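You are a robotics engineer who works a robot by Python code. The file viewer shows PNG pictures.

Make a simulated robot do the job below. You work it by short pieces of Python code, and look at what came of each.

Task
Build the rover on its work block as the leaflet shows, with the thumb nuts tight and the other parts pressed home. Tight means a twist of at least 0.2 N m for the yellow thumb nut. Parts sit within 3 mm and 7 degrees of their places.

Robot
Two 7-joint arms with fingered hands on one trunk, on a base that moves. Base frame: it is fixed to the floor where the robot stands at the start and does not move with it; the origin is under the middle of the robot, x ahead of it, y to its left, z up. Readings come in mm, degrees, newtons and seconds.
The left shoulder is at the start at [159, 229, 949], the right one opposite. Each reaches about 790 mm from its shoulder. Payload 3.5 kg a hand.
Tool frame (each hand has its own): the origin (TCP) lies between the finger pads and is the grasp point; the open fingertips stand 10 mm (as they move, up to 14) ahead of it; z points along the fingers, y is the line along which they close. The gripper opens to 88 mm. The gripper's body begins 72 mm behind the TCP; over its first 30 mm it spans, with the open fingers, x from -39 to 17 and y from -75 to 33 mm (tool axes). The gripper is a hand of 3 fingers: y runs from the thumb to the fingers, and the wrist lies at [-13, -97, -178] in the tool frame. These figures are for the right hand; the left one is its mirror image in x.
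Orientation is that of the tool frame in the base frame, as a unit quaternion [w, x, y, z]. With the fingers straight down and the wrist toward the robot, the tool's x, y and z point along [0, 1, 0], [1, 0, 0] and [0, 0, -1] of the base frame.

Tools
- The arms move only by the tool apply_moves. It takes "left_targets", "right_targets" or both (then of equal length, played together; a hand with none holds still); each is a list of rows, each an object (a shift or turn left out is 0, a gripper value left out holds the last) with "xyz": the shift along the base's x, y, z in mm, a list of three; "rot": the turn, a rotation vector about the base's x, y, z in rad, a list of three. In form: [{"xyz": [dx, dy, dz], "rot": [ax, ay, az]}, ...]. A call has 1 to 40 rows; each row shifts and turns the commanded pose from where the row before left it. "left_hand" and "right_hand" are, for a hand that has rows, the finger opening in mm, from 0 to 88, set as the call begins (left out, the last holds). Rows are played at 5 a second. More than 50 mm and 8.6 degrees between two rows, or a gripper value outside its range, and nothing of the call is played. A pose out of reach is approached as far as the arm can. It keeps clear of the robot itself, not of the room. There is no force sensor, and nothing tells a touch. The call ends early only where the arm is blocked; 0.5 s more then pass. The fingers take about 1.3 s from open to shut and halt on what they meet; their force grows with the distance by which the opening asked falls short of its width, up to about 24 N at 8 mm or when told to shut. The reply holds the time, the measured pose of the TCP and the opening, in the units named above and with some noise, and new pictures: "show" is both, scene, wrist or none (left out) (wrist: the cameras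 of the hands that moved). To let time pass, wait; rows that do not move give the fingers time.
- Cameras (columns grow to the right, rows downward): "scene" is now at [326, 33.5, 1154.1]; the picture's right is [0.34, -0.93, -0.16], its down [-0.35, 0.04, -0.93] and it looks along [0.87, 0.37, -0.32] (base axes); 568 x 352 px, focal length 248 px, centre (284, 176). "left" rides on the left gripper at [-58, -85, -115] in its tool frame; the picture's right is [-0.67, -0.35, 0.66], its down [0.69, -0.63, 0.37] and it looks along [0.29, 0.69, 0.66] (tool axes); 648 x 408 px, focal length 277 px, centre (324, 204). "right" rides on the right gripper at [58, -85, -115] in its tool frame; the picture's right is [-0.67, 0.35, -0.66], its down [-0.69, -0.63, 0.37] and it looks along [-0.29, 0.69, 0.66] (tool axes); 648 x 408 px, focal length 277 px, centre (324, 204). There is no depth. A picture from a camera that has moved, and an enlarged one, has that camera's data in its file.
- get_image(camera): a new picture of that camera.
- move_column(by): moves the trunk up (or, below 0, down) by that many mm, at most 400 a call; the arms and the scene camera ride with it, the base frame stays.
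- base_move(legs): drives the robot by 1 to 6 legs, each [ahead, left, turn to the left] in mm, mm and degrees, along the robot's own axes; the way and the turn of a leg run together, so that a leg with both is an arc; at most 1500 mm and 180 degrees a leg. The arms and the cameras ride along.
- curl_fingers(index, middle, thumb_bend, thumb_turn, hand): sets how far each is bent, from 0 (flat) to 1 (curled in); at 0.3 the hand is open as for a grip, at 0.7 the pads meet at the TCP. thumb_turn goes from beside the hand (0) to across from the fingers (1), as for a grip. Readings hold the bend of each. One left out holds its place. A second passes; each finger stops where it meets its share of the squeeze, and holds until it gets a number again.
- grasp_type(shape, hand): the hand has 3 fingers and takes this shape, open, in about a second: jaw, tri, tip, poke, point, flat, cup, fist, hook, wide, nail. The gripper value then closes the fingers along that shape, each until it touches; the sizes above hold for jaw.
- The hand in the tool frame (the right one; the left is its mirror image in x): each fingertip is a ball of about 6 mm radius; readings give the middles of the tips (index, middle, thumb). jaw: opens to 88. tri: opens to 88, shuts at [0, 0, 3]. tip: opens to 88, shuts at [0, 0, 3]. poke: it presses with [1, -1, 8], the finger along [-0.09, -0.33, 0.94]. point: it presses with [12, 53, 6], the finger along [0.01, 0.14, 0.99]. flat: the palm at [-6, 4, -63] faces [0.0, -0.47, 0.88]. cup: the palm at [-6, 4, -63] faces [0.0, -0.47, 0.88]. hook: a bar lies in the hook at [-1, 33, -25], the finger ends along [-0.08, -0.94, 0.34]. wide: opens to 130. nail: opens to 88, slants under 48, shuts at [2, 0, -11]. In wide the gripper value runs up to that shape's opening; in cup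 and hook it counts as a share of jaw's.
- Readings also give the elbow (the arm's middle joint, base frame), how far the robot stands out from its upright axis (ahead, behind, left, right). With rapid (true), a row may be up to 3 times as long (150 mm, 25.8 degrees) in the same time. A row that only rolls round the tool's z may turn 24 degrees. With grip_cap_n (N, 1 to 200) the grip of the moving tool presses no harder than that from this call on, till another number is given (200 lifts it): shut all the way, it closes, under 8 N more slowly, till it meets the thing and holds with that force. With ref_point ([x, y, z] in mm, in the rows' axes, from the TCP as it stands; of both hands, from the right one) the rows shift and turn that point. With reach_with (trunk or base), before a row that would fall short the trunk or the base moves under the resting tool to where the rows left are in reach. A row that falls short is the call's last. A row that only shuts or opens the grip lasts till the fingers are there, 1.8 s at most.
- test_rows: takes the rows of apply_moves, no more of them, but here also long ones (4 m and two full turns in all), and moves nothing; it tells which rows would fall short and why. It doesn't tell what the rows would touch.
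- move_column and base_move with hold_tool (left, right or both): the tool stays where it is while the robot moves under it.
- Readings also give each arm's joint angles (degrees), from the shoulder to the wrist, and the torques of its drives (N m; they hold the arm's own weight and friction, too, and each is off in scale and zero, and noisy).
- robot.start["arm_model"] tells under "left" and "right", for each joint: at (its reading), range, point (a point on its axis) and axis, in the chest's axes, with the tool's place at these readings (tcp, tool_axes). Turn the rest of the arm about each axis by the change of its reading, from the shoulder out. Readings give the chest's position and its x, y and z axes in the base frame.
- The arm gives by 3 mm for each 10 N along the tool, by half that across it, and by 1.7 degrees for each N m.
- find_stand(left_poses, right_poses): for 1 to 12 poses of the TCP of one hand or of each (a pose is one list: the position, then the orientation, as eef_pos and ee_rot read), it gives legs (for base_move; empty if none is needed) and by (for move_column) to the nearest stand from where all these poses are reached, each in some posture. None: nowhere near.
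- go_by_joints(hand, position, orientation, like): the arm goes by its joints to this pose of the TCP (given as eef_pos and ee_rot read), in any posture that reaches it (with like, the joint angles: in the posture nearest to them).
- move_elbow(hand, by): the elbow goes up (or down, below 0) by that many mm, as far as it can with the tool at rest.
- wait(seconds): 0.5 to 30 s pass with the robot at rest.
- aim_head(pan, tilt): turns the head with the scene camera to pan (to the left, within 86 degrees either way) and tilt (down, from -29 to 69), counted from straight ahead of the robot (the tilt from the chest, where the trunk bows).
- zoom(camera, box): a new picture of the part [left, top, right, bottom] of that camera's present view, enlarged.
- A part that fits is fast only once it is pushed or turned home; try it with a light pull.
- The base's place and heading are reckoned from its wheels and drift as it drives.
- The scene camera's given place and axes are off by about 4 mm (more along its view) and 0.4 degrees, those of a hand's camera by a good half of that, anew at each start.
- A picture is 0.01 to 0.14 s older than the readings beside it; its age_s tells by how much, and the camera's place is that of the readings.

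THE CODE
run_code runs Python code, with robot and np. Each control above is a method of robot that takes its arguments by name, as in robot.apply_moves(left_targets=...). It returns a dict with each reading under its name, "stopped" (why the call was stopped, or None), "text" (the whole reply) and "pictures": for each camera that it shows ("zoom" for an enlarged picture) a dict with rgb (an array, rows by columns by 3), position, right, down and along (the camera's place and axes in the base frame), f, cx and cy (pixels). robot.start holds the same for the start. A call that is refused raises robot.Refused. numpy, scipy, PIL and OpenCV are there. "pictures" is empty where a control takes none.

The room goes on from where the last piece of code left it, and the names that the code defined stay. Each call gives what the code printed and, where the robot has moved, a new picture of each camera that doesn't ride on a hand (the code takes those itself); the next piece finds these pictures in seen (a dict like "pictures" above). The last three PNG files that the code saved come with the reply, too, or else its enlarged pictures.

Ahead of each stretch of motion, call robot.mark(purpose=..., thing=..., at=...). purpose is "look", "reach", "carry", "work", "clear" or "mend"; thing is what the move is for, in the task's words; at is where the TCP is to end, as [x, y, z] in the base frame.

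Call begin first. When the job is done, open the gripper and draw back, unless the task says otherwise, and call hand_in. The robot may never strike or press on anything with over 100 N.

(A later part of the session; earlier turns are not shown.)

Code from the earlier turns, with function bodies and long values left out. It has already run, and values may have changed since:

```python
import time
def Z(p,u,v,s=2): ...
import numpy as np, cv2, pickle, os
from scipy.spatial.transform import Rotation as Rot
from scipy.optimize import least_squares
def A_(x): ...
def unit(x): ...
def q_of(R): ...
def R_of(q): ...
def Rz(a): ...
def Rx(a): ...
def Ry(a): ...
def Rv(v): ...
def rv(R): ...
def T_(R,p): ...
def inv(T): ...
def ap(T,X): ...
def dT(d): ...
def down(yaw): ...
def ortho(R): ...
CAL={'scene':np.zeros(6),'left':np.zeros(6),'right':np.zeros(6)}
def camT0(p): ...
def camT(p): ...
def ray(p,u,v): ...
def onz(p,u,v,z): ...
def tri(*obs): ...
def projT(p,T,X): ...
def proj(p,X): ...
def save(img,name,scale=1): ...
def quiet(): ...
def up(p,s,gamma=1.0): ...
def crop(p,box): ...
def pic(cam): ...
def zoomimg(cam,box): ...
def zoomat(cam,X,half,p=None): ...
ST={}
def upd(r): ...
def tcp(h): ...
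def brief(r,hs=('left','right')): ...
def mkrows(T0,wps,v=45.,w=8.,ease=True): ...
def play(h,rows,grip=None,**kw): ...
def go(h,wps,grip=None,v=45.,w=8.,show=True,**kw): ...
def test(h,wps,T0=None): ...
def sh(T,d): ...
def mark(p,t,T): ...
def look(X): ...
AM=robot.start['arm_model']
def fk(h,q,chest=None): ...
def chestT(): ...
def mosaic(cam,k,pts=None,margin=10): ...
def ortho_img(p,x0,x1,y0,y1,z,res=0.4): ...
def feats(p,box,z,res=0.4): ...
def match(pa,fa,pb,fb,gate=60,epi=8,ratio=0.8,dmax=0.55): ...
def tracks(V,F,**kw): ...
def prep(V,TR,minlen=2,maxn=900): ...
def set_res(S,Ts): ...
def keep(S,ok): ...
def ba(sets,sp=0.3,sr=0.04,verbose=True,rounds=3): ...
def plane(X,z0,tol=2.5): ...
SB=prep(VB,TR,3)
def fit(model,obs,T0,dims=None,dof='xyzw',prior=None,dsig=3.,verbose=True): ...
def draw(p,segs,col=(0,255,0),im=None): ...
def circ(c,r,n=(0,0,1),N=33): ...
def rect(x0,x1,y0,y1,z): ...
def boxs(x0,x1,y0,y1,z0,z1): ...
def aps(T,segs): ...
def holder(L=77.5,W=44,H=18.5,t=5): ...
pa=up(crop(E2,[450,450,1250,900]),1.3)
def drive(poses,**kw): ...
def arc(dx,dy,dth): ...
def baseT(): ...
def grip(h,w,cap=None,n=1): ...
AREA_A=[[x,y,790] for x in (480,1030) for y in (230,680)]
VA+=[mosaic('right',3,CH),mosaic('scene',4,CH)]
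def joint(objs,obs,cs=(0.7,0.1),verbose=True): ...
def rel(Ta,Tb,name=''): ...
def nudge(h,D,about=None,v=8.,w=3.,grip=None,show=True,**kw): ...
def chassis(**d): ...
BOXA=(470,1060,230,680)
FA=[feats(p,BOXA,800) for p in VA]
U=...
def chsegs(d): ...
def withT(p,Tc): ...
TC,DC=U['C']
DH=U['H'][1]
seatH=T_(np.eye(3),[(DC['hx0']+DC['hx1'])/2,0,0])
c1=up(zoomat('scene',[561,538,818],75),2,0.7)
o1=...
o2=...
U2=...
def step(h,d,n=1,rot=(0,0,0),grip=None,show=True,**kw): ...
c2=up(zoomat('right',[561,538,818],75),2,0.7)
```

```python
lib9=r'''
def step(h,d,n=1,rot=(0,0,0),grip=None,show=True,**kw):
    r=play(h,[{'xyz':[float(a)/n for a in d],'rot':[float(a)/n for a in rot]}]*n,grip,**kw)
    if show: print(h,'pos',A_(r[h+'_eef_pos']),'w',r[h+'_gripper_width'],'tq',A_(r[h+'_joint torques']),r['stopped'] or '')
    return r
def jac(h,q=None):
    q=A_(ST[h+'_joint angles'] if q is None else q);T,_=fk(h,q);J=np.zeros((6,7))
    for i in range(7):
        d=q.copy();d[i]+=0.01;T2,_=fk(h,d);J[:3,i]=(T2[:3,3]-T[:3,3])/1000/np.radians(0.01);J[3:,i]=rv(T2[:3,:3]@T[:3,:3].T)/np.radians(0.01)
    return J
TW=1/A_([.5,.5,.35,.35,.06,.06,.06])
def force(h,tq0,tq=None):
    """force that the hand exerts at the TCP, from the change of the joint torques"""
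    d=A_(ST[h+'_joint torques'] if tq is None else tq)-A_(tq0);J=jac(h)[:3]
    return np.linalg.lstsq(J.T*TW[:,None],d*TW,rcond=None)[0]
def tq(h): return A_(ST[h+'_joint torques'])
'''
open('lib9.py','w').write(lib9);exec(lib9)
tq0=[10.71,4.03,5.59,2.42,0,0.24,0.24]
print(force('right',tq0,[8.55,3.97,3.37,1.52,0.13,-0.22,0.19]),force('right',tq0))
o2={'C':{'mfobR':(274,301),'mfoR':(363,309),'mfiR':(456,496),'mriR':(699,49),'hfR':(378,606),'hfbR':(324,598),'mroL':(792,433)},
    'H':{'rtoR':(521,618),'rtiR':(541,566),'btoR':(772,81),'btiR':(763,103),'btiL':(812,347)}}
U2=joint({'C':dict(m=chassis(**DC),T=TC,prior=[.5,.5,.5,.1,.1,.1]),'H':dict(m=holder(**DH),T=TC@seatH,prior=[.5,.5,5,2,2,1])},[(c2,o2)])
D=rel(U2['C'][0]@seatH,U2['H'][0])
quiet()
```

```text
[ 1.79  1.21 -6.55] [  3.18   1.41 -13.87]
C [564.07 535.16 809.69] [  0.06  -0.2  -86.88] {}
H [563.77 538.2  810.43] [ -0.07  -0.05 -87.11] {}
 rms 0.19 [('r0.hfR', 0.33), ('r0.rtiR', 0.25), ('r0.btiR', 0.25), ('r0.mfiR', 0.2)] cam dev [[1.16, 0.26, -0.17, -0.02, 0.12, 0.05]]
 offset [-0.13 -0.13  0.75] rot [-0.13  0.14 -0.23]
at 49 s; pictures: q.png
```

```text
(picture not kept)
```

```python
def camtcp(h):
    p=pic(h);T=camT0(p);R=tcp(h)[:3,:3];return T[:3,3]-R@A_([58 if h=='right' else -58,-84.5,-114.6])
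print(camtcp('right'))
step('right',[0,0,-3],2);print(force('right',tq0),camtcp('right'))
step('right',[0,0,9],3);print(force('right',tq0),camtcp('right'))
c2=up(zoomat('right',[561,538,818],75),2,0.7);save(c2,'b.png')
```

```text
[563.2  537.02 824.29]
right pos [562.7 537.2 825.5] w 71.1 tq [ 4.39  3.55 -1.55  0.05  0.63 -1.29  0.26] 
[  3.16   2.11 -19.55] [563.   536.79 824.47]
right pos [563.7 535.7 826.3] w 71.1 tq [11.33  3.82  5.6   2.43 -0.11  0.4   0.14] 
[ 1.22  1.45 -0.1 ] [563.02 536.44 826.9 ]
at 51 s; pictures: scene, b.png
```

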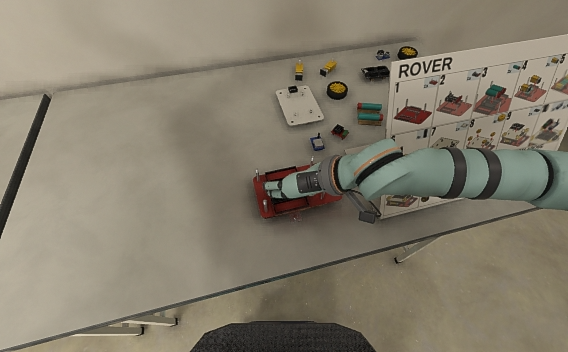

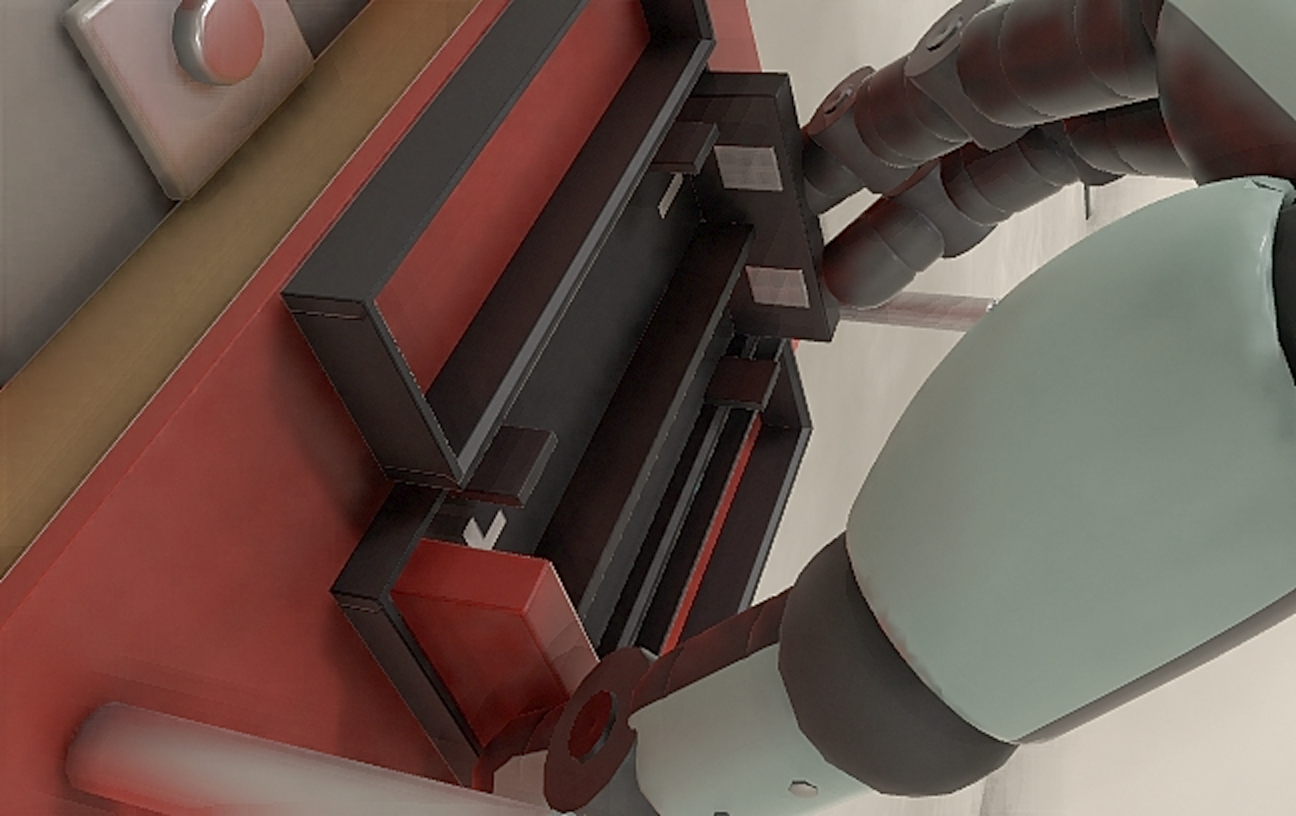

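```python
step('right',[0,0,2.5],1);print(force('right',tq0),camtcp('right'),ST['right_fingertips'])
c3=up(zoomat('right',[561,538,818],75),2,0.7);save(crop(c3,[250,0,1000,816]),'b.png')
```

```text
right pos [563.2 535.9 830. ] w 71.1 tq [11.31  3.52  6.06  2.55 -0.22  0.46  0.14] 
[1.81 1.88 0.37] [564.07 536.43 829.32] [[5.2, 42.8, 2.9], [-9.3, 39.1, 2.7], [-0.2, -40.6, 2.2]]
at 52 s; pictures: scene, b.png
```

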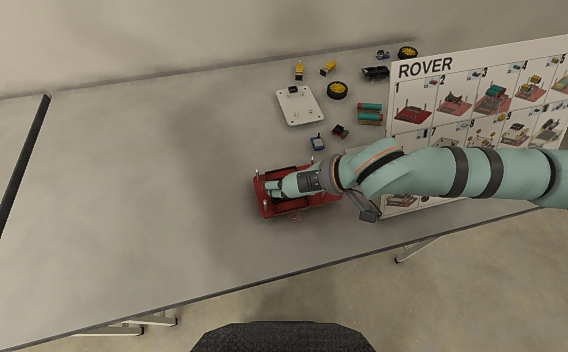

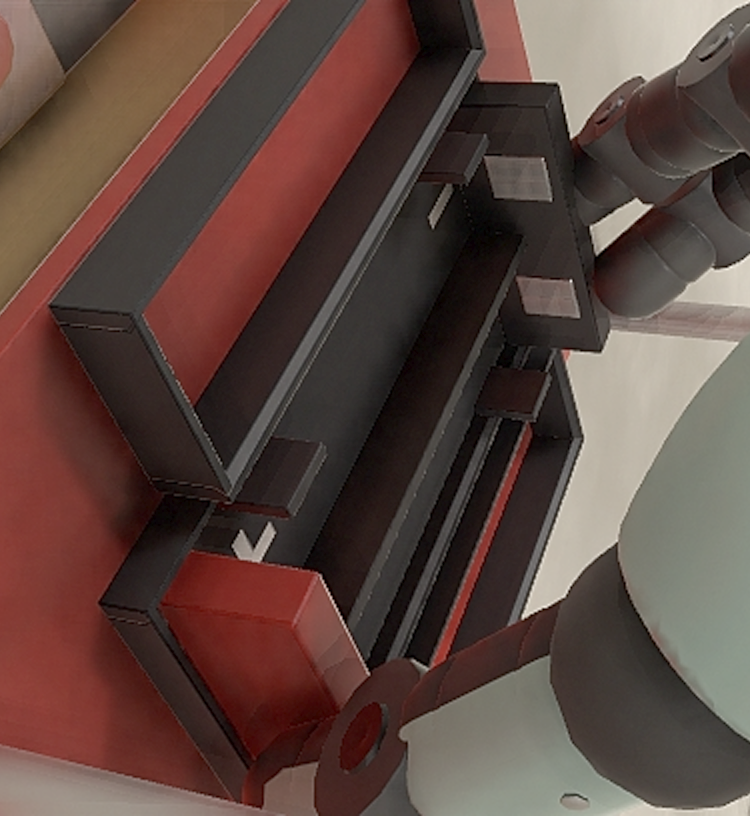

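```python
def gray(p): return cv2.cvtColor(p['rgb'],cv2.COLOR_RGB2GRAY).astype('float32')
def track(pa,uv,pb,guess=None,hw=28,sr=45):
    ga,gb=gray(pa),gray(pb);u,v=int(uv[0]),int(uv[1]);g=uv if guess is None else guess;gu,gv=int(g[0]),int(g[1])
    t=ga[max(v-hw,0):v+hw,max(u-hw,0):u+hw];ou,ov=u-max(u-hw,0),v-max(v-hw,0);l,tp=max(gu-hw-sr,0),max(gv-hw-sr,0)
    m=cv2.matchTemplate(gb[tp:gv+hw+sr,l:gu+hw+sr],t,cv2.TM_CCOEFF_NORMED);_,s,_,(i,j)=cv2.minMaxLoc(m)
    di=dj=0
    if 0<i<m.shape[1]-1: di=0.5*(m[j,i-1]-m[j,i+1])/(m[j,i-1]-2*m[j,i]+m[j,i+1])
    if 0<j<m.shape[0]-1: dj=0.5*(m[j-1,i]-m[j+1,i])/(m[j-1,i]-2*m[j,i]+m[j+1,i])
    return A_([l+i+di+ou+uv[0]-u,tp+j+dj+ov+uv[1]-v]),s
for n,uv in [('mfobR',(281,293)),('hfbR',(330,590)),('mroL',(812,429)),('rtoR',(528,612)),('btoR',(788,73)),('finger',(850,100)),('thumb',(592,725))]:
    q,s=track(c2,uv,c3);print(n,((q-[c3['cx'],c3['cy']])/c3['f']-(A_(uv)-[c2['cx'],c2['cy']])/c2['f'])*150,round(s,2))
print(c2['f'],c3['f'],c2['position'],c3['position'],np.degrees(rv(camT0(c3)[:3,:3]@camT0(c2)[:3,:3].T)))
r=upd(robot.wait(seconds=1));print(camtcp('right'),force('right',tq0),r['right_eef_pos'],r['right_joint angles'])
c4=up(zoomat('right',[561,538,818],75),2,0.7)
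for n,uv in [('mfobR',(281,293)),('mroL',(812,429)),('rtoR',(528,612)),('btoR',(788,73)),('finger',(850,100))]:
    q,s=track(c2,uv,c4);print(n,((q-[c4['cx'],c4['cy']])/c4['f']-(A_(uv)-[c2['cx'],c2['cy']])/c2['f'])*150,round(s,2))
quiet()
```

```text
mfobR [-0.28  0.08] 0.98
hfbR [-0.21  0.  ] 0.97
mroL [-0.07 -0.18] 0.99
rtoR [-0.23  0.05] 0.97
btoR [-0.17 -0.11] 1.0
finger [-0.04 -0.07] 0.99
thumb [-0.11  0.09] 0.91
1315.2 1318.2 [455.2 442.7 883.7] [456.4 442.7 886.4] [-0.12 -0.01 -0.03]
[564.07 536.43 829.12] [1.15 1.13 1.01] [563.2, 535.9, 829.8] [71.9, 56.5, -70.0, 127.1, 62.2, -44.7, -7.1]
mfobR [-0.16  0.12] 0.98
mroL [-0.21 -0.17] 1.0
rtoR [-0.01  0.04] 0.98
btoR [-0.21 -0.12] 0.99
finger [-0.18 -0.1 ] 0.99
at 53 s; pictures: scene, q.png
```

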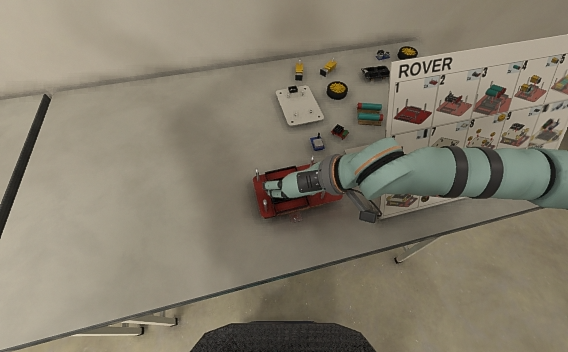

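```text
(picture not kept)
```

```python
step('right',[0,0,3],1);print(force('right',tq0),camtcp('right'),ST['right_joint angles'])
c5=up(zoomat('right',[561,538,818],75),2,0.7)
for n,uv in [('mfobR',(281,293)),('mroL',(812,429)),('rtoR',(528,612)),('btoR',(788,73)),('finger',(850,100))]:
    q,s=track(c2,uv,c5,sr=70);print(n,((q-[c5['cx'],c5['cy']])/c5['f']-(A_(uv)-[c2['cx'],c2['cy']])/c2['f'])*150,round(s,2))
quiet()
```

```text
right pos [562.6 535.5 831.6] w 70.5 tq [11.74  3.35  6.22  2.27 -0.13  0.33  0.19] 
[1.03 0.74 0.73] [563.17 537.13 831.32] [72.3, 56.7, -69.9, 127.2, 62.7, -44.8, -7.1]
mfobR [-0.14  0.06] 0.98
mroL [-0.22 -0.25] 1.0
rtoR [-0.02  0.07] 0.98
btoR [-0.19 -0.15] 0.99
finger [-0.12 -0.12] 0.99
at 53 s; pictures: scene, q.png
```

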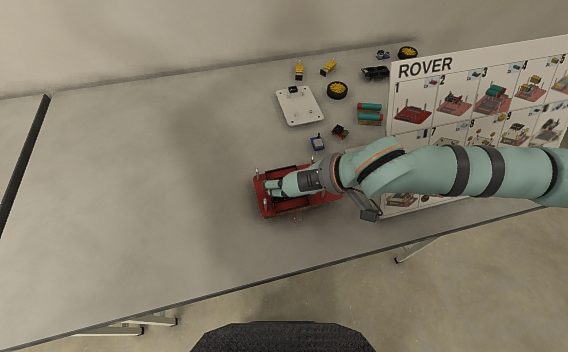

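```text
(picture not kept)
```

```python
for n,uv in [('bolt',(220,45)),('bracket',(178,195))]:
  for c in (c3,c5):
    q,s=track(c2,uv,c,sr=70);print(n,((q-[c['cx'],c['cy']])/c['f']-(A_(uv)-[c2['cx'],c2['cy']])/c2['f'])*150,round(s,2))
c6=up(zoomat('right',[540,538,805],130),1.6,0.7);save(c6,'a.png')
```

```text
bolt [-2.46  0.33] 0.96
bolt [-4.61 -0.38] 0.98
bracket [-2.4   0.15] 0.97
bracket [-4.46 -0.67] 0.97
at 53 s; pictures: a.png
```

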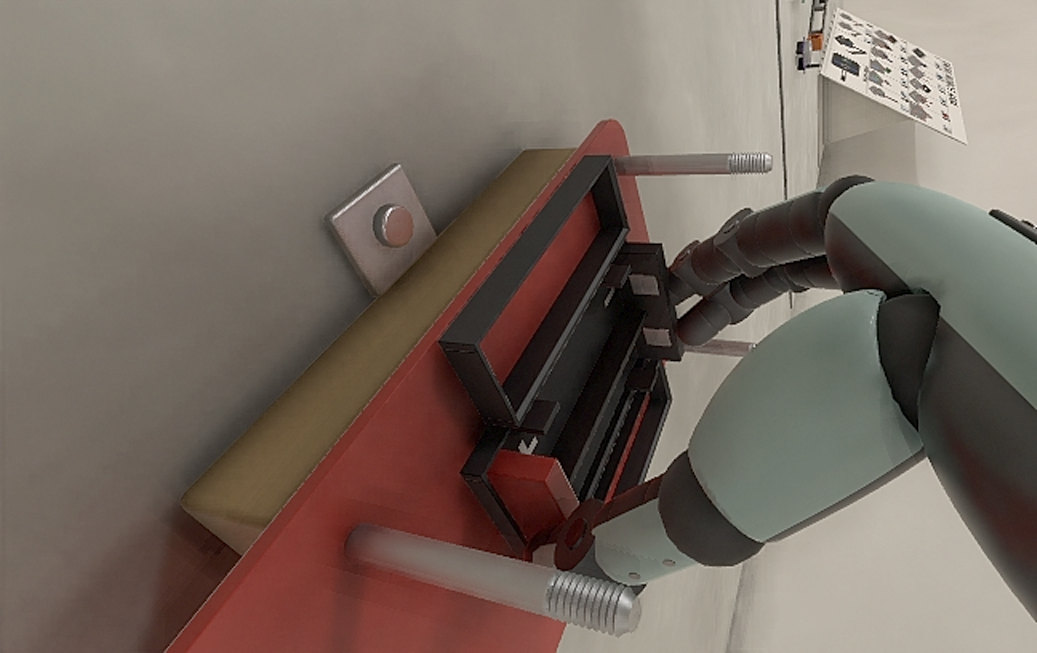

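```python
mark('mend','chassis',sh(tcp('right'),[0,0,-7]))
step('right',[0,0,-8],3);print(force('right',tq0),camtcp('right'))
mark('clear','battery holder',sh(tcp('right'),[-40,-60,200]))
grip('right',88,n=2)
Tr=tcp('right')
go('right',[(sh(Tr,[-12,0,40]),15),T_(down(50)@Ry(-20),[430,420,1050])])
c1=up(zoomat('scene',[563,535,820],125),2,0.7);save(c1,'a.png')
```

```text
right pos [563.7 536.8 826.7] w 70.4 tq [ 9.15  3.3   3.79  1.62  0.05 -0.03  0.14] 
[ 2.66  2.61 -6.21] [562.7  537.58 825.85]
width 85.7 tips [[3.7, 49.4, 1.6], [-9.2, 50.4, 3.1], [0.8, -49.5, 0.9]] pos [563.8, 537.0, 823.9] None
right pos [508.1 494.4 932.6] w 85.6 elbow [346.9 193.2 912.4] q [  52.   42.  -24.  144.   92. -105.   19.] tq [ 9.48  3.28  3.35  2.02 -0.17  0.1   0.23]
t 57.9 base [129.9, 633.7, -10.9] chest [169.2, 623.7, 1075.2] trunk [-158.0, 297.0] stopped None ['right hand out of reach, approached as far as the arm can: row 7 (row 7: joint 4 at its end (1 is at the shoulder); short by 27.0 mm and 5.0 degrees)', "right joints allow a turn about the tool's z of: [0.0, -240.0]"]
  err [  78.1   74.4 -117.4] [-0.72 -9.64 27.17]
at 58 s; pictures: scene, a.png
```

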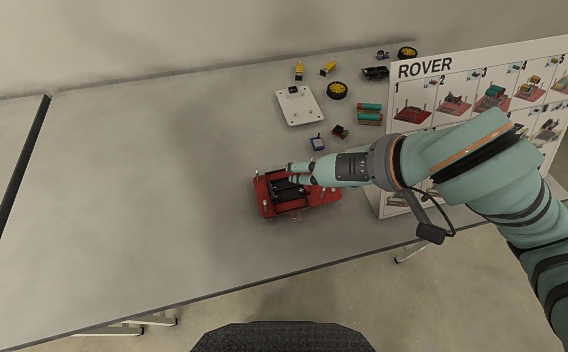

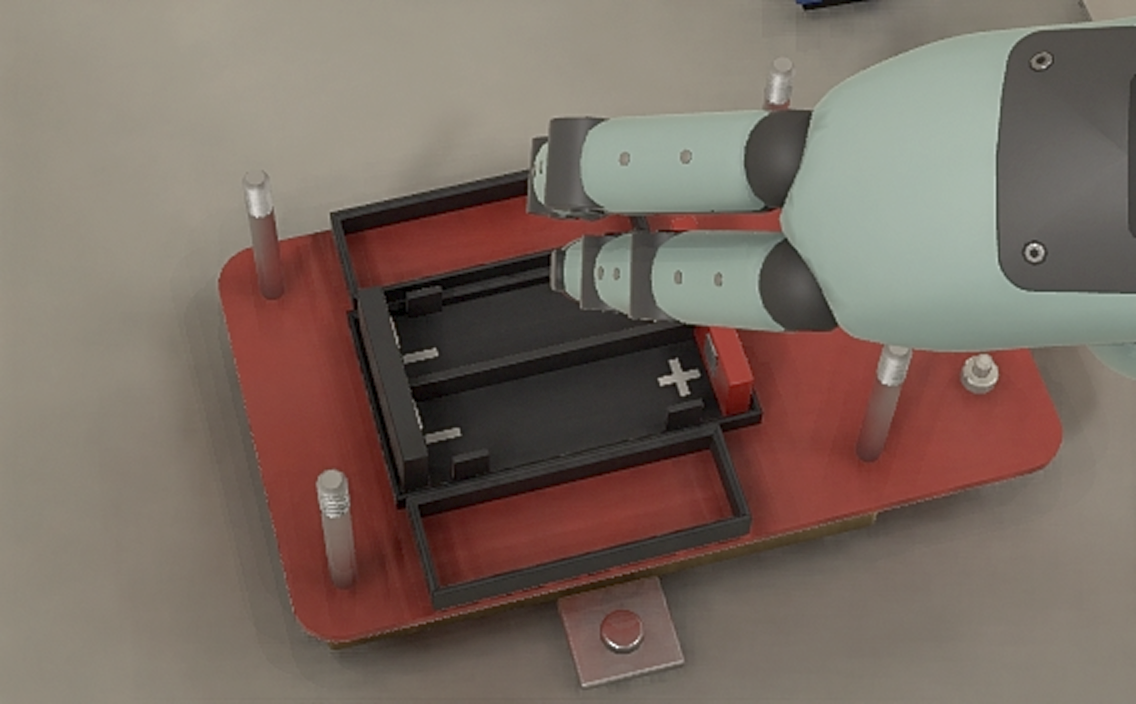

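```python
PARK_R=T_(down(45)@Ry(-10),[430,-190,1130])
mark('clear','battery holder',baseT()@PARK_R)
go('right',[T_(down(70)@Ry(-20),[540,480,1020]),baseT()@PARK_R])
VA2=[mosaic('scene',4,AREA_A),mosaic('right',4,AREA_A),mosaic('left',4,AREA_A)]
c1=up(zoomat('scene',[563,535,820],125),2,0.7)
save(draw(c1,aps(TC,chsegs(DC))),'a.png',0.8)
save(ortho_img(VA2[0],660,1060,200,600,790,0.4),'b.png')
save(np.vstack([up(VA2[1],0.25)['rgb'],up(VA2[2],0.25)['rgb']]),'c.png')
```

```text
right pos [ 516.3  365.9 1128.1] w 85.6 elbow [ 317.   114.6 1143.7] q [  91.   78.  -24.  122.  137. -114.   60.] tq [ 8.78  3.03  3.8  -1.27 -0.22  0.06  0.17]
t 60.3 base [130.0, 633.7, -10.9] chest [169.8, 624.5, 1073.0] trunk [-158.0, 297.0] stopped None ["right joints allow a turn about the tool's z of: [100.0, -50.0]"]
  err [ 0.09  0.08 -1.9 ] [0.18 0.19 0.4 ]
at 60 s; pictures: scene, a.png, b.png, c.png
```

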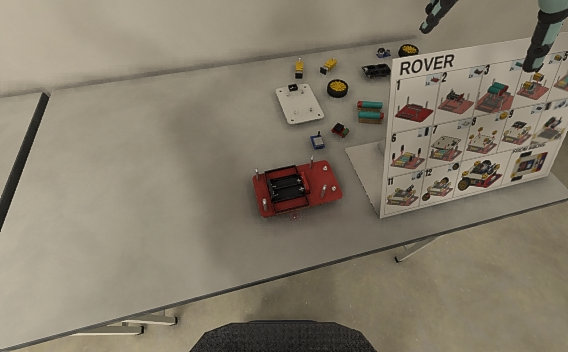

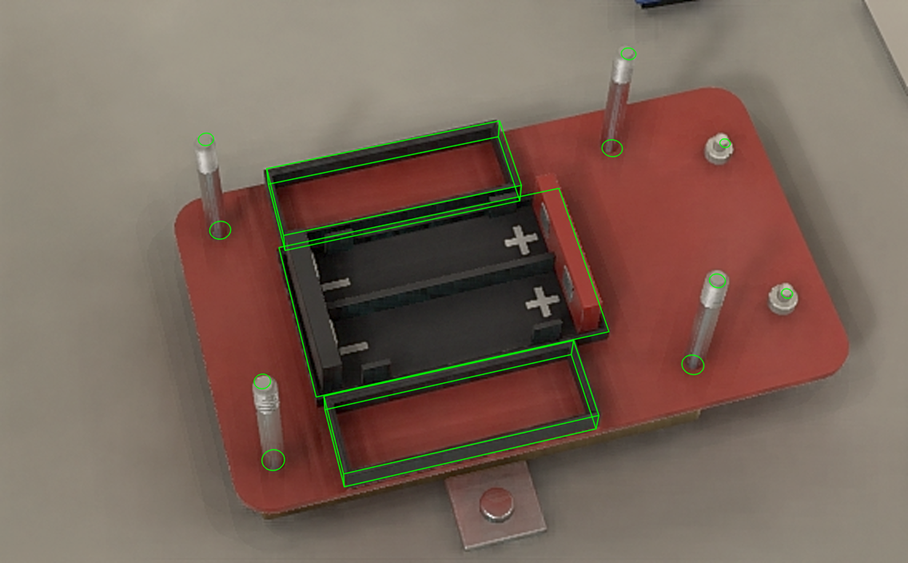

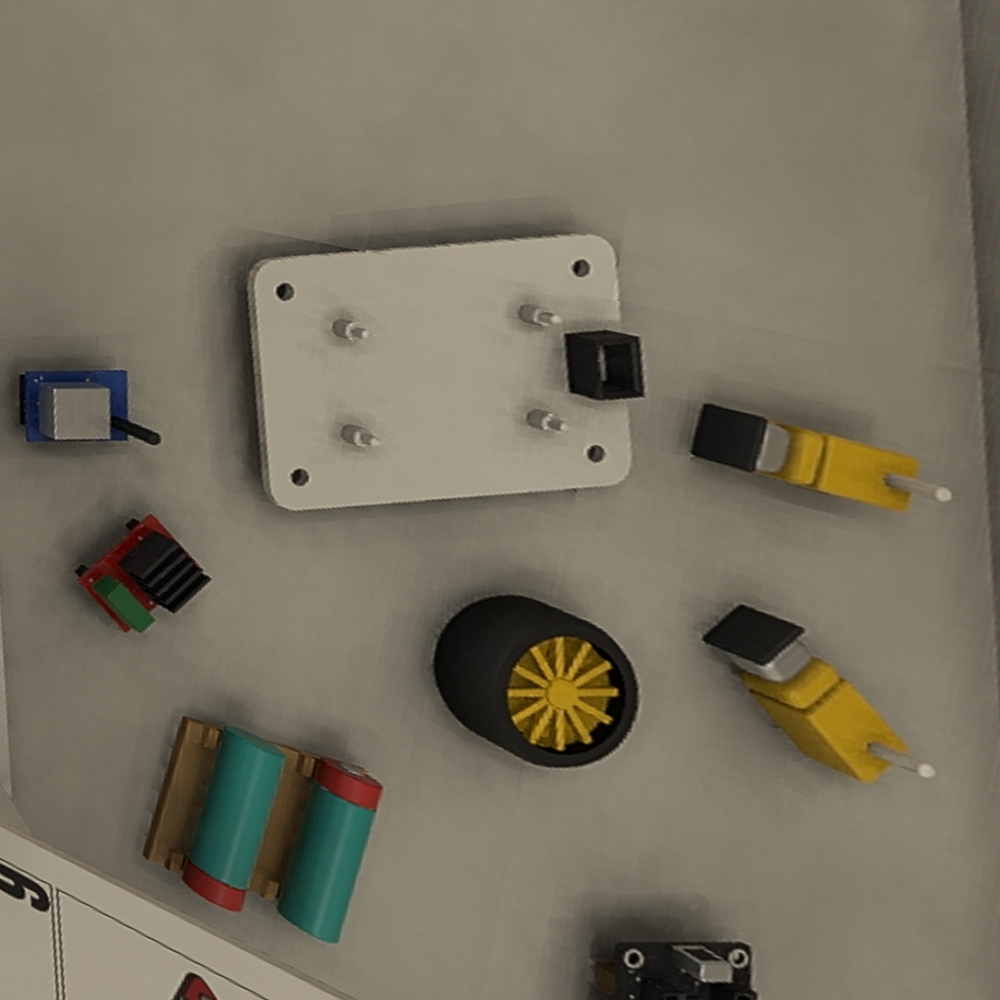

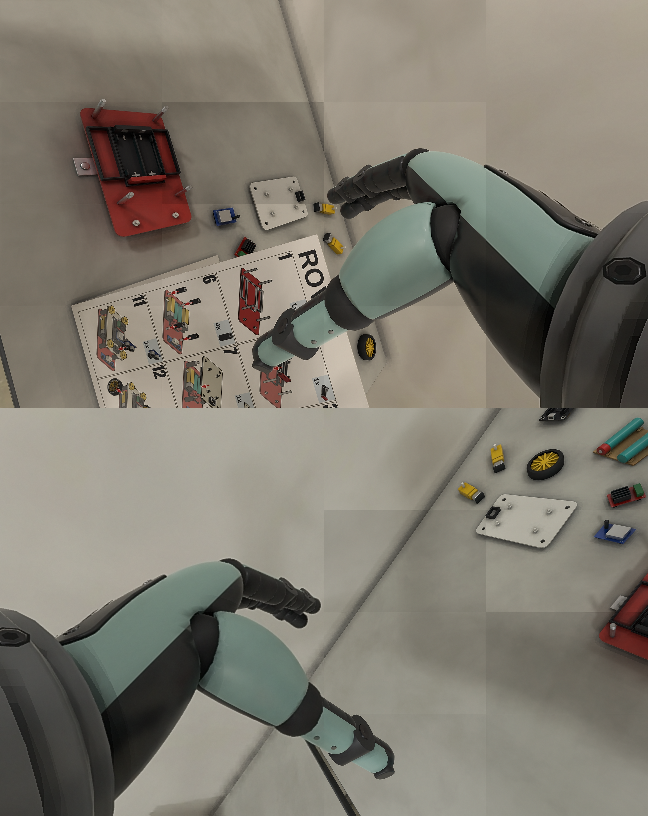

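```python
VA=VA+VA2;FA=FA+[feats(p,BOXA,800) for p in VA2]
TRA=tracks(VA,FA,epi=4);SA=prep(VA,TRA,2);print(np.bincount(SA['vi']))
x,out=ba([SB,SA],sp=0.5,sr=0.08)
CAL['scene']=x[:6].copy();CAL['left']=x[6:12].copy();CAL['right']=x[12:18].copy()
s0=up(VA2[0],0.25);r0=up(VA2[1],0.25)
print('leaflet tl',tri((s0,392,58),(r0,317,234)),'bl',tri((s0,381,218),(r0,71,304)),'plate corner',tri((s0,345.5,149),(r0,217,256)))
print('table edge',onz(s0,0,351,780),onz(s0,567,199,780),'far edge',onz(s0,50,96,780),onz(s0,400,42,780))
d1=up(zoomat('scene',[765,290,790],80),1.6,0.8);save(d1,'a.png')
d2=up(zoomat('left',[765,290,790],100),1.5,0.8);save(d2,'b.png')
```

```text
[824 276  14 432 803 248 149]
set 0 n 599 med err mrad 0.238 view dev rms [0.32 0.17 0.25 0.03 0.06 0.01]
set 1 n 572 med err mrad 0.157 view dev rms [0.13 0.13 0.15 0.02 0.02 0.01]
scene [-3.14 -1.67 -6.68  0.71  0.08 -0.42] +- [0.93 0.81 0.99 0.08 0.07 0.1 ]
left [1.16 0.08 0.01 0.09 0.14 0.1 ] +- [1.75 1.45 1.77 0.14 0.15 0.13]
right [-1.67 -1.11  2.36 -0.08  0.12 -0.11] +- [0.84 0.76 0.91 0.07 0.08 0.09]
leaflet tl (array([ 621.33,  374.91, 1045.68]), [1.13, 1.13]) bl (array([468.88, 367.25, 797.73]), [0.17, 0.17]) plate corner (array([659.29, 375.3 , 785.57]), [0.22, 0.22])
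table edge [ 376.25 1041.02  780.  ] [439.7  -61.42 780.  ] far edge [1003.64 1143.2   780.  ] [1084.01   31.11  780.  ]
at 60 s; pictures: a.png, b.png
```

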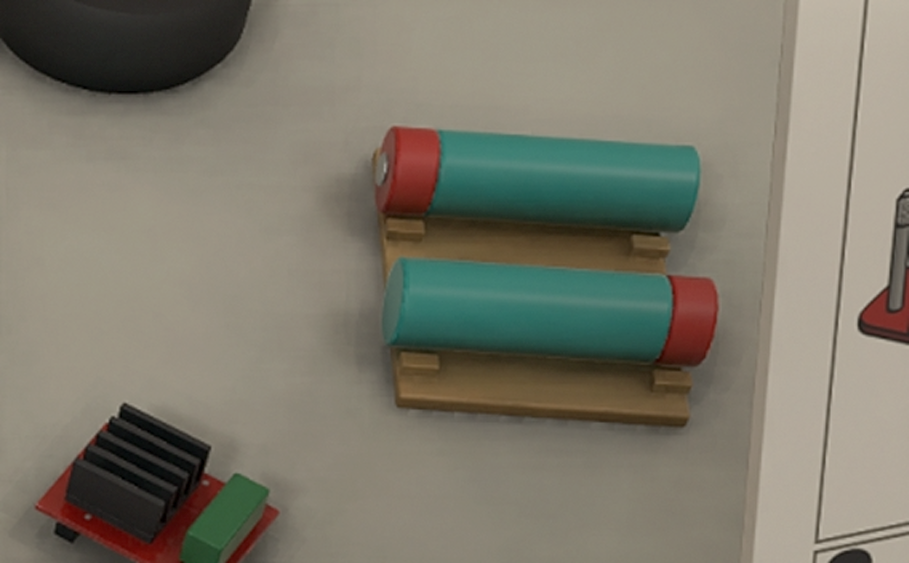

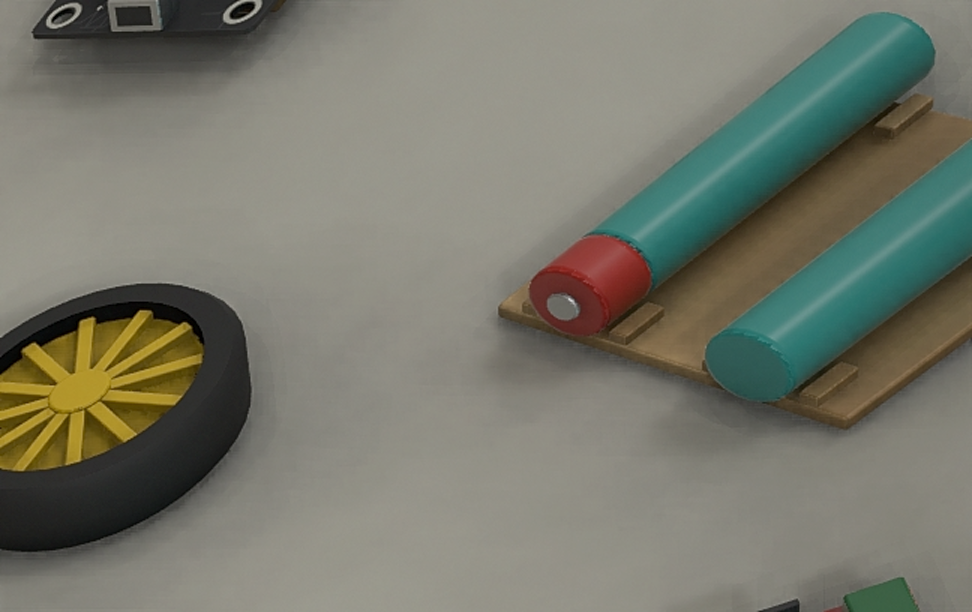

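```python
lib10=r'''
def _curve_res(p,Tc,T,g,uv):
    """residuals in px for one model element g"""
    if isinstance(g,tuple):   # ('cyl',p0,p1,r): uv on the side silhouettes; ('ball',c,r)
        out=[]
        for u,v in np.atleast_2d(uv):
            o=Tc[:3,3];d=Tc[:3,:3]@unit([(u-p['cx'])/p['f'],(v-p['cy'])/p['f'],1]);a=ap(T,g[1])
            if g[0]=='cyl':
                n=unit(np.cross(d,ap(T,g[2])-a));e=abs((a-o)@n)-g[3]
            else: e=np.linalg.norm(np.cross(a-o,d))-g[2]
            out.append(e/np.linalg.norm(a-o)*p['f'])
        return A_(out),np.linalg.norm(a-Tc[:3,3])/p['f']
    g=A_(g);X=ap(T,g);P=projT(p,Tc,X);L=np.linalg.norm(np.atleast_2d(X).mean(0)-Tc[:3,3])/p['f']
    if g.ndim==1: return P-A_(uv),L
    out=[];a,b=P[:-1],P[1:];ab=b-a
    for q in np.atleast_2d(A_(uv)):
        t=((q-a)*ab).sum(1)/(ab*ab).sum(1)
        if len(a)>1: t=np.clip(t,0,1)
        D=q-(a+t[:,None]*ab);i=np.argmin((D*D).sum(1));out.append(np.sign(ab[i,0]*D[i,1]-ab[i,1]*D[i,0])*np.linalg.norm(D[i]))
    return A_(out),L
def joint(objs,obs,cs=(0.6,0.08),verbose=True):
    lay={};n=0
    for k,o in objs.items():
        idx=['xyzuvw'.index(c) for c in o.get('dof','xyzuvw')];dk=list(o.get('dims') or {})
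        lay[k]=(n,idx,dk);n+=len(idx)+len(dk)
    keys=[];vi=[]
    for p,_ in obs:
        key=(p['cam'],tuple(np.round(p['position'],1)))
        if key not in keys: keys.append(key)
        vi.append(keys.index(key))
    N=n+6*len(keys);T0=[camT(p) for p,_ in obs]
    def un(x):
        out={}
        for k,o in objs.items():
            a,idx,dk=lay[k];d=np.zeros(6);d[idx]=x[a:a+len(idx)]
            out[k]=(o['T']@dT(d),{q:o['dims'][q]+x[a+len(idx)+i] for i,q in enumerate(dk)})
        return out
    def res(x,full=False):
        U=un(x);Ms={k:(o['m'](**U[k][1]) if callable(o['m']) else o['m']) for k,o in objs.items()};r=[];nm={};pr=[]
        for i,(p,oo) in enumerate(obs):
            Tc=T0[i]@dT(x[n+6*vi[i]:n+6*vi[i]+6])
            for k,o in oo.items():
                for q,uv in o.items():
                    e,L=_curve_res(p,Tc,U[k][0],Ms[k][q],uv);r.append(e/np.sqrt(p.get('px',1.5)**2+(0.07/L)**2))
                    if full: nm[f"{p['cam'][0]}{i}.{q}"]=round(float(np.abs(e).max()*L),2)
        if full: return nm
        for k,o in objs.items():
            a,idx,dk=lay[k];pr+=[x[a:a+len(idx)]/(A_(o['prior'])[idx] if 'prior' in o else 1e3),x[a+len(idx):a+len(idx)+len(dk)]/o.get('dsig',2.)]
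        pr.append(x[n:]/np.tile([cs[0]]*3+[cs[1]]*3,len(keys)))
        return np.r_[np.concatenate(r),np.concatenate(pr)]
    s=least_squares(res,np.zeros(N),loss='soft_l1',f_scale=1.5,max_nfev=60);U=un(s.x)
    C=np.linalg.pinv(s.jac.T@s.jac)
    if verbose:
        e=res(s.x,True)
        for k,(T,D) in U.items():
            a,idx,dk=lay[k]
            print(k,T[:3,3],Rot.from_matrix(T[:3,:3]).as_euler('xyz',degrees=True),'sd',np.sqrt(np.diag(C))[a:a+len(idx)],{q:round(float(v),2) for q,v in D.items()} or '')
        print(' rms',np.sqrt(np.mean(A_(list(e.values()))**2)).round(2),sorted(e.items(),key=lambda a:-a[1])[:3],'cam dev',np.abs(s.x[n:].reshape(-1,6)[:,:3]).max(1))
    U['cams']=[T0[i]@dT(s.x[n+6*vi[i]:n+6*vi[i]+6]) for i in range(len(obs))]
    return U
def withT(p,Tc):
    q=dict(p);q['W']=Tc@inv(camT0(p)@dT(CAL[p['cam']]));return q
# ---- arm model
def chest_at(base,col):
    x_=np.interp(col,[-40,0,120,200,300,415],[122,104,41,10,-8,-15]);z_=np.interp(col,[-40,0,120,200,300,415],[888,934,1076,1162,1265,1380]);a=np.interp(col,[-40,0,120,200,300,415],[30,26,13.5,7.4,3,1])
    return T_(Rz(base[2]),[base[0],base[1],0])@T_(Ry(a),[x_,2,z_])
def colnow(): return -ST['trunk travel left (down, up)'][0]-40
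def ik(h,T,q0,C=None,q3=None):
    C=chestT() if C is None else C;q0=A_(q0).copy();fr=[0,1,3,4,5,6]
    if q3 is not None: q0[2]=q3
    q=q0.copy()
    for it in range(40):
        F,P=fk(h,q,C);e=np.r_[T[:3,3]-F[:3,3],200*rv(T[:3,:3]@F[:3,:3].T)]
        if np.linalg.norm(e)<0.2: break
        J=np.zeros((6,6))
        for c,i in enumerate(fr):
            d=q.copy();d[i]+=0.05;F2,_=fk(h,d,C);J[:,c]=np.r_[F2[:3,3]-F[:3,3],200*rv(F2[:3,:3]@F[:3,:3].T)]/0.05
        dq=np.linalg.solve(J.T@J+0.02*np.eye(6),J.T@e);q[fr]+=dq*min(1,15/np.abs(dq).max())
    return q,np.linalg.norm(e)
def handpts(h,T,w=60):
    s=1 if h=='right' else -1;o=w/2+6
    L=[((-13,-97,-178),44),((-13,-70,-135),42),((-11,-30,-95),30),((-11,5,-80),26),((-5,-50,-85),24),((58,-85,-115),22),((25,-85,-135),12),((0,-o-8,-40),12),((0,-o,0),7),((6,o+8,-40),10),((-14,o+8,-40),10),((-2,o,0),9)]
    return [(ap(T,[s*p[0],p[1],p[2]]),r) for p,r in L]
def armpts(h,q,C=None,w=60):
    F,P=fk(h,q,C);out=handpts(h,F,w);W=out[0][0]
    for t in np.linspace(0,1,7): out+=[(P[1]+(P[3]-P[1])*t,60),(P[3]+(W-P[3])*t,56-12*t)]
    return out,P
ENV={'W':np.eye(4)}
def leafpts():
    bl,tl=A_([466,367,782]),A_([621,375,1046]);e=A_([0.056,-0.998,0])*432;out=[]
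    for a in np.linspace(0,1,22):
        for b in np.linspace(0,1,16): out.append(bl+(tl-bl)*b+e*a)
    for a in (0.15,0.85):
        for b in np.linspace(0,1,10): out.append(A_([600,374,1010])+(A_([630,375,782])-A_([600,374,1010]))*b+e*a)
    return A_(out)
LEAF=leafpts()
def clear(pts):
    Wi=inv(ENV['W']);P=ap(Wi,A_([p for p,r in pts]));R=A_([r for p,r in pts])
    dl=np.linalg.norm(P[:,None]-LEAF[None],axis=2).min(1)-R
    dw=(1092-0.072*P[:,1])-P[:,0]-R
    over=(P[:,0]>400-R)&(P[:,1]>-90-R);dt=np.where(over&(R>9.5),P[:,2]-780-R,999)
    return dl.min(),dw.min(),dt.min()
def sim(h,wps,q0=None,C=None,T0=None,q3=None,w=60,label=''):
    """follow the waypoints with joint 3 held; prints limits and clearances"""
    q=A_(ST[h+'_joint angles'] if q0 is None else q0);C=chestT() if C is None else C;Tp=fk(h,q,C)[0] if T0 is None else T0;rg=A_(AM[h]['range'])
    for wp in (wps if isinstance(wps,list) else [wps]):
        if isinstance(wp,tuple): wp=wp[0]
        dp=wp[:3,3]-Tp[:3,3];dr=rv(wp[:3,:3]@Tp[:3,:3].T);n=int(max(np.linalg.norm(dp)/60,np.degrees(np.linalg.norm(dr))/12))+1;cl=[];mg=[];em=0;qa=q[2]
        for t in np.arange(1,n+1)/n:
            q,e=ik(h,T_(Rv(dr*t)@Tp[:3,:3],Tp[:3,3]+dp*t),q,C,None if q3 is None else qa+(q3-qa)*t);pts,P=armpts(h,q,C,w);cl.append(clear(pts));mg.append(np.minimum(q-rg[:,0],rg[:,1]-q));em=max(em,e)
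        mg=A_(mg).min(0);print(label,'q',q.round(0),'err %.0f'%em,'margin %.0f(j%d)'%(mg.min(),mg.argmin()+1),'leaf/wall/table',A_(cl).min(0).round(0),'elbow',P[3].round(0));Tp=wp
    return q
'''
open('lib10.py','w').write(lib10);exec(lib10)
print(np.degrees(np.arcsin(-chestT()[2,0])),inv(baseT())@chestT()[:,3],colnow())
def cell(L=65,r=9.2,band=9):
    return {'side':('cyl',[-L/2,0,0],[L/2,0,0],r),'neg':circ([-L/2,0,0],r,(1,0,0),65),'pos':circ([L/2,0,0],r,(1,0,0),65),'band':circ([L/2-band,0,0],r,(1,0,0),65),'nc':[-L/2,0,0],'pc':[L/2,0,0],'nub':[L/2+1,0,0]}
ob=[(d1,{'c1':{'side':[(450,262),(650,274),(450,349),(650,360)],'neg':[(383,310),(405,262)],'pos':[(717,310),(712,345)],'band':[(673,300),(667,345)]},
         'c2':{'side':[(460,133),(680,146),(450,217),(670,230)],'nub':(381,168),'neg':[(699,175),(694,212)],'band':[(440,160),(434,200)]}}),
    (d2,{'c1':{'nc':(751,364),'side':[(800,275),(950,158),(830,366),(960,253)]},'c2':{'nub':(563,307),'side':[(620,213),(840,29),(700,252),(900,92)],'neg':[(885,12),(930,38)],'band':[(612,238),(648,272)]}})]
U=joint({'c1':dict(m=cell,T=T_(Rz(-103),[750,275,793]),dims=dict(L=65,r=9.2,band=9),dof='xyzw',dsig=.5),'c2':dict(m=cell,T=T_(Rz(77),[790,262,793]),dims=dict(L=65,r=9.2,band=9),dof='xyzw',dsig=.5)},ob)
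TCELL=[U['c1'][0],U['c2'][0]]
quiet()
```

```text
13.741617050725983 [  40.82   -1.51 1073.      1.  ] 118.0
c1 [752.52 272.14 788.58] [   0.      0.   -105.46] sd [2.14 3.11 3.52 0.58] {'L': 64.09, 'r': 8.73, 'band': 9.13}
c2 [791.76 259.15 787.39] [ 0.    0.   74.41] sd [2.19 3.38 3.55 0.38] {'L': 64.43, 'r': 8.72, 'band': 9.09}
 rms 0.46 [('l1.side', 0.71), ('l1.nc', 0.62), ('s0.nub', 0.56)] cam dev [0.31 0.34]
at 60 s; pictures: q.png
```

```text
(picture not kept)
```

```python
def lean(yaw,a):  # a>0: wrist leans to the left of the thumb->fingers direction
    return down(yaw)@Ry(-a)
P_={'cell1':T_(lean(-105.5,0),[750,275,796]),'cellplace':T_(lean(-87,0),[574,538,835]),'cell2':T_(lean(-105.6,0),[790,262,796]),'cellplace93':T_(lean(93,0),[553,538,835]),
'mot1pick':T_(lean(-49,-45),[983,321,790]),'motRplace':T_(lean(93,45),[527,540,826]),'mot2pick':T_(lean(-13.6,55),[984,418,790]),'motLplace':T_(lean(93,-35),[601,544,826])}
qL=A_(ST['left_joint angles']);qs={}
for base in [(205,570,-22),(230,560,-35)]:
  for col,names in [(0,['cell1','cell2','mot1pick','mot2pick']),(170,['cellplace','cellplace93','motRplace','motLplace'])]:
    C=chest_at(base,col);print(base,col,'shoulder',fk('left',qL,C)[1][1].round(0))
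    for n in names:
        sim('left',[sh(P_[n],[0,0,100]),P_[n]],qL,C,label=n) if 0 else None
        import io,contextlib
        with contextlib.redirect_stdout(io.StringIO()): q=sim('left',[sh(P_[n],[0,0,100])],qL,C)
        sim('left',[P_[n]],q,C,label=n)
quiet()
```

```text
(205, 570, -22) 0 shoulder [442. 724. 943.]
cell1 q [113.  37. -69.  75. 124. -71.  -3.] err 0 margin 34(j5) leaf/wall/table [ 96. 233.  44.] elbow [736. 646. 947.]
cell2 q [115.  32. -69.  60. 130. -75. -13.] err 0 margin 29(j5) leaf/wall/table [126. 194.  44.] elbow [727. 620. 947.]
mot1pick q [112.  22. -69.  46.  56. -83.  39.] err 0 margin 44(j4) leaf/wall/table [134.  54.  24.] elbow [707. 577. 921.]
mot2pick q [ 96.  63. -69.  74. 111. -26.  56.] err 0 margin 52(j5) leaf/wall/table [309.  13.  11.] elbow [736. 803. 911.]
(205, 570, -22) 170 shoulder [ 361.  757. 1154.]
cellplace q [ 58.  68. -69. 135.  68. -54.  36.] err 0 margin 5(j4) leaf/wall/table [113. 342.  83.] elbow [ 617.  916. 1065.]
cellplace93 q [  70.   29.  -69.  110.  178. -184.  306.] err 31 margin -148(j7) leaf/wall/table [ 42. 326.  75.] elbow [ 638.  720. 1008.]
motRplace q [  63.   16.  -69.  116.  170. -191.  346.] err 172 margin -186(j7) leaf/wall/table [ 66. 359.  48.] elbow [595. 675. 956.]
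motLplace q [  72.   33.  -69.   83.  185. -174.  258.] err 11 margin -93(j7) leaf/wall/table [ 68. 318.  62.] elbow [ 647.  733. 1025.]
(230, 560, -35) 0 shoulder [495. 657. 943.]
cell1 q [108.  64. -69. 102. 119. -65.   9.] err 0 margin 38(j5) leaf/wall/table [ 96. 186.  44.] elbow [799. 652. 960.]
cell2 q [108.  61. -69.  91. 124. -68.  -0.] err 0 margin 34(j5) leaf/wall/table [126. 187.  44.] elbow [799. 637. 956.]
mot1pick q [ 104.   53.  -69.   83.   65. -102.   58.] err 0 margin 60(j6) leaf/wall/table [168.  54.  24.] elbow [796. 603. 924.]
mot2pick q [ 84.  93. -69.  96. 108. -14.  61.] err 0 margin 47(j4) leaf/wall/table [233.  13.  11.] elbow [759. 811. 955.]
(230, 560, -35) 170 shoulder [ 424.  707. 1154.]
cellplace q [ 46.  86. -69. 150.  47. -49.  54.] err 0 margin -11(j4) leaf/wall/table [113. 296.  83.] elbow [ 672.  891. 1109.]
cellplace93 q [  63.   42.  -69.  126.  181. -180.  320.] err 2 margin -168(j7) leaf/wall/table [ 39. 265.  83.] elbow [ 703.  683. 1007.]
motRplace q [  58.   24.  -69.  127.  162. -170.  348.] err 162 margin -206(j7) leaf/wall/table [ 72. 298.  61.] elbow [650. 623. 945.]
motLplace q [  64.   54.  -69.  105.  231. -215.  307.] err 0 margin -137(j7) leaf/wall/table [ 66. 254.  65.] elbow [ 717.  732. 1040.]
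at 60 s; pictures: q.png
```

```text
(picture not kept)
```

```python
CB=T_(Rz(84.3),[549.5,-421.3,0]);CA_=T_(Rz(-10.9),[130,633.7,0])
pa2=dict(pa);pa2['W']=inv(CB);pv=up(VA[0],0.5);pv['W']=inv(CA_)
for a,b in [((343,159),(467,646)),((707,161),(661,646)),((252,188),(415,662)),((796,190),(714,662))]:
    print(*tri((pa2,*a),(pv,*b)))
poses=[list(P_[n][:3,3])+q_of(P_[n][:3,:3]) for n in ('cell1','mot1pick','mot2pick')]
print(robot.find_stand(left_poses=poses)['text'])
poses=[[1020,160,800]+q_of(lean(-90,0))]
print(robot.find_stand(left_poses=poses)['text'])
poses=[[900,700,800]+q_of(lean(170,0))]
print(robot.find_stand(right_poses=poses)['text'])
quiet()
```

```text
[199.33  71.25 863.24] [2.57, 2.57]
[199.04 -67.48 869.42] [1.6, 1.6]
[189.55 111.91 842.  ] [3.21, 3.21]
[ 189.76 -108.48  846.16] [1.48, 1.48]
legs: [[75.0, -150.0, 0.0], [0.0, 0.0, -30.0]]
by: -100.0
legs: [[675.0, -825.0, 0.0]]
by: 0.0
legs: [[75.0, 225.0, 0.0], [0.0, 0.0, 60.0]]
by: 0.0
at 60 s; pictures: scene, q.png
```

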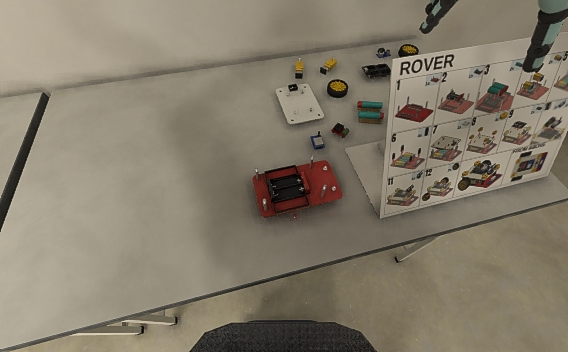

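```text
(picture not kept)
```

```python
def stand_of(r):
    x_,y_,h_=ST['robot x, y, heading']
    if r.get('legs') is None: return None
    for a,l,t in r['legs']:
        d=Rz(h_)[:2,:2]@A_([a,l]);x_+=d[0];y_+=d[1];h_+=t
    return x_,y_,h_,colnow()+r['by']
t0=time.time()
for X_ in ([950,700,800],[1000,750,800],[1000,600,800],[1020,800,900],[1000,700,1000],[980,500,800],[900,450,800]):
  for h,yaw in (('left',-30),('left',-90),('right',90)):
    s=stand_of(robot.find_stand(**{h+'_poses':[X_+q_of(lean(yaw,0))]}))
    if s: print(X_,h,yaw,A_(s).round(0),'gap',round(436-0.0575*s[1]-s[0]))
print(time.time()-t0)
quiet()
```

```text
[950, 700, 800] left -30 [277. 605. -11. 118.] gap 124
[950, 700, 800] left -90 [263. 532. -41. 118.] gap 142
[950, 700, 800] right 90 [263. 532.  49. 118.] gap 142
[1000, 750, 800] left -30 [263. 532. -41. 118.] gap 142
[1000, 750, 800] left -90 [232. 767. -71. 118.] gap 160
[1000, 750, 800] right 90 [232. 767.  49. 118.] gap 160
[1000, 600, 800] left -30 [263. 532. -41. 118.] gap 142
[1000, 600, 800] left -90 [263. 532. -41. 118.] gap 142
[1000, 600, 800] right 90 [263. 532.  49. 118.] gap 142
[1020, 800, 900] left -30 [232. 767. -41. 118.] gap 160
[1020, 800, 900] right 90 [246. 840.  49. 118.] gap 141
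[1000, 700, 1000] left -30 [263. 532. -41. 118.] gap 142
[1000, 700, 1000] left -90 [263. 532. -41. 118.] gap 142
[1000, 700, 1000] right 90 [263. 532.  49. 118.] gap 142
[980, 500, 800] left -30 [263. 532. -41. 118.] gap 142
[980, 500, 800] left -90 [263. 532. -41. 118.] gap 142
[980, 500, 800] right 90 [263. 532.  49. 118.] gap 142
[900, 450, 800] left -30 [189. 546. -26.  18.] gap 215
[900, 450, 800] left -90 [263. 532. -41. 118.] gap 142
[900, 450, 800] right 90 [277. 605.  19. 118.] gap 124
6.712350368499756
at 60 s; pictures: scene, q.png
```

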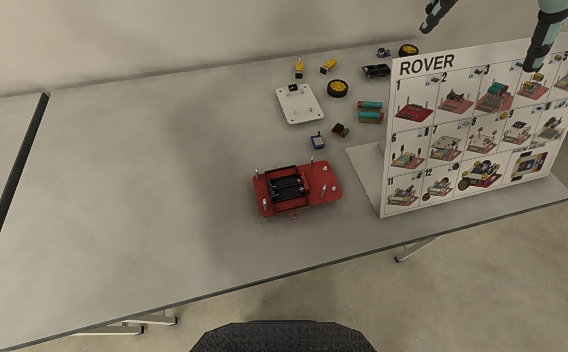

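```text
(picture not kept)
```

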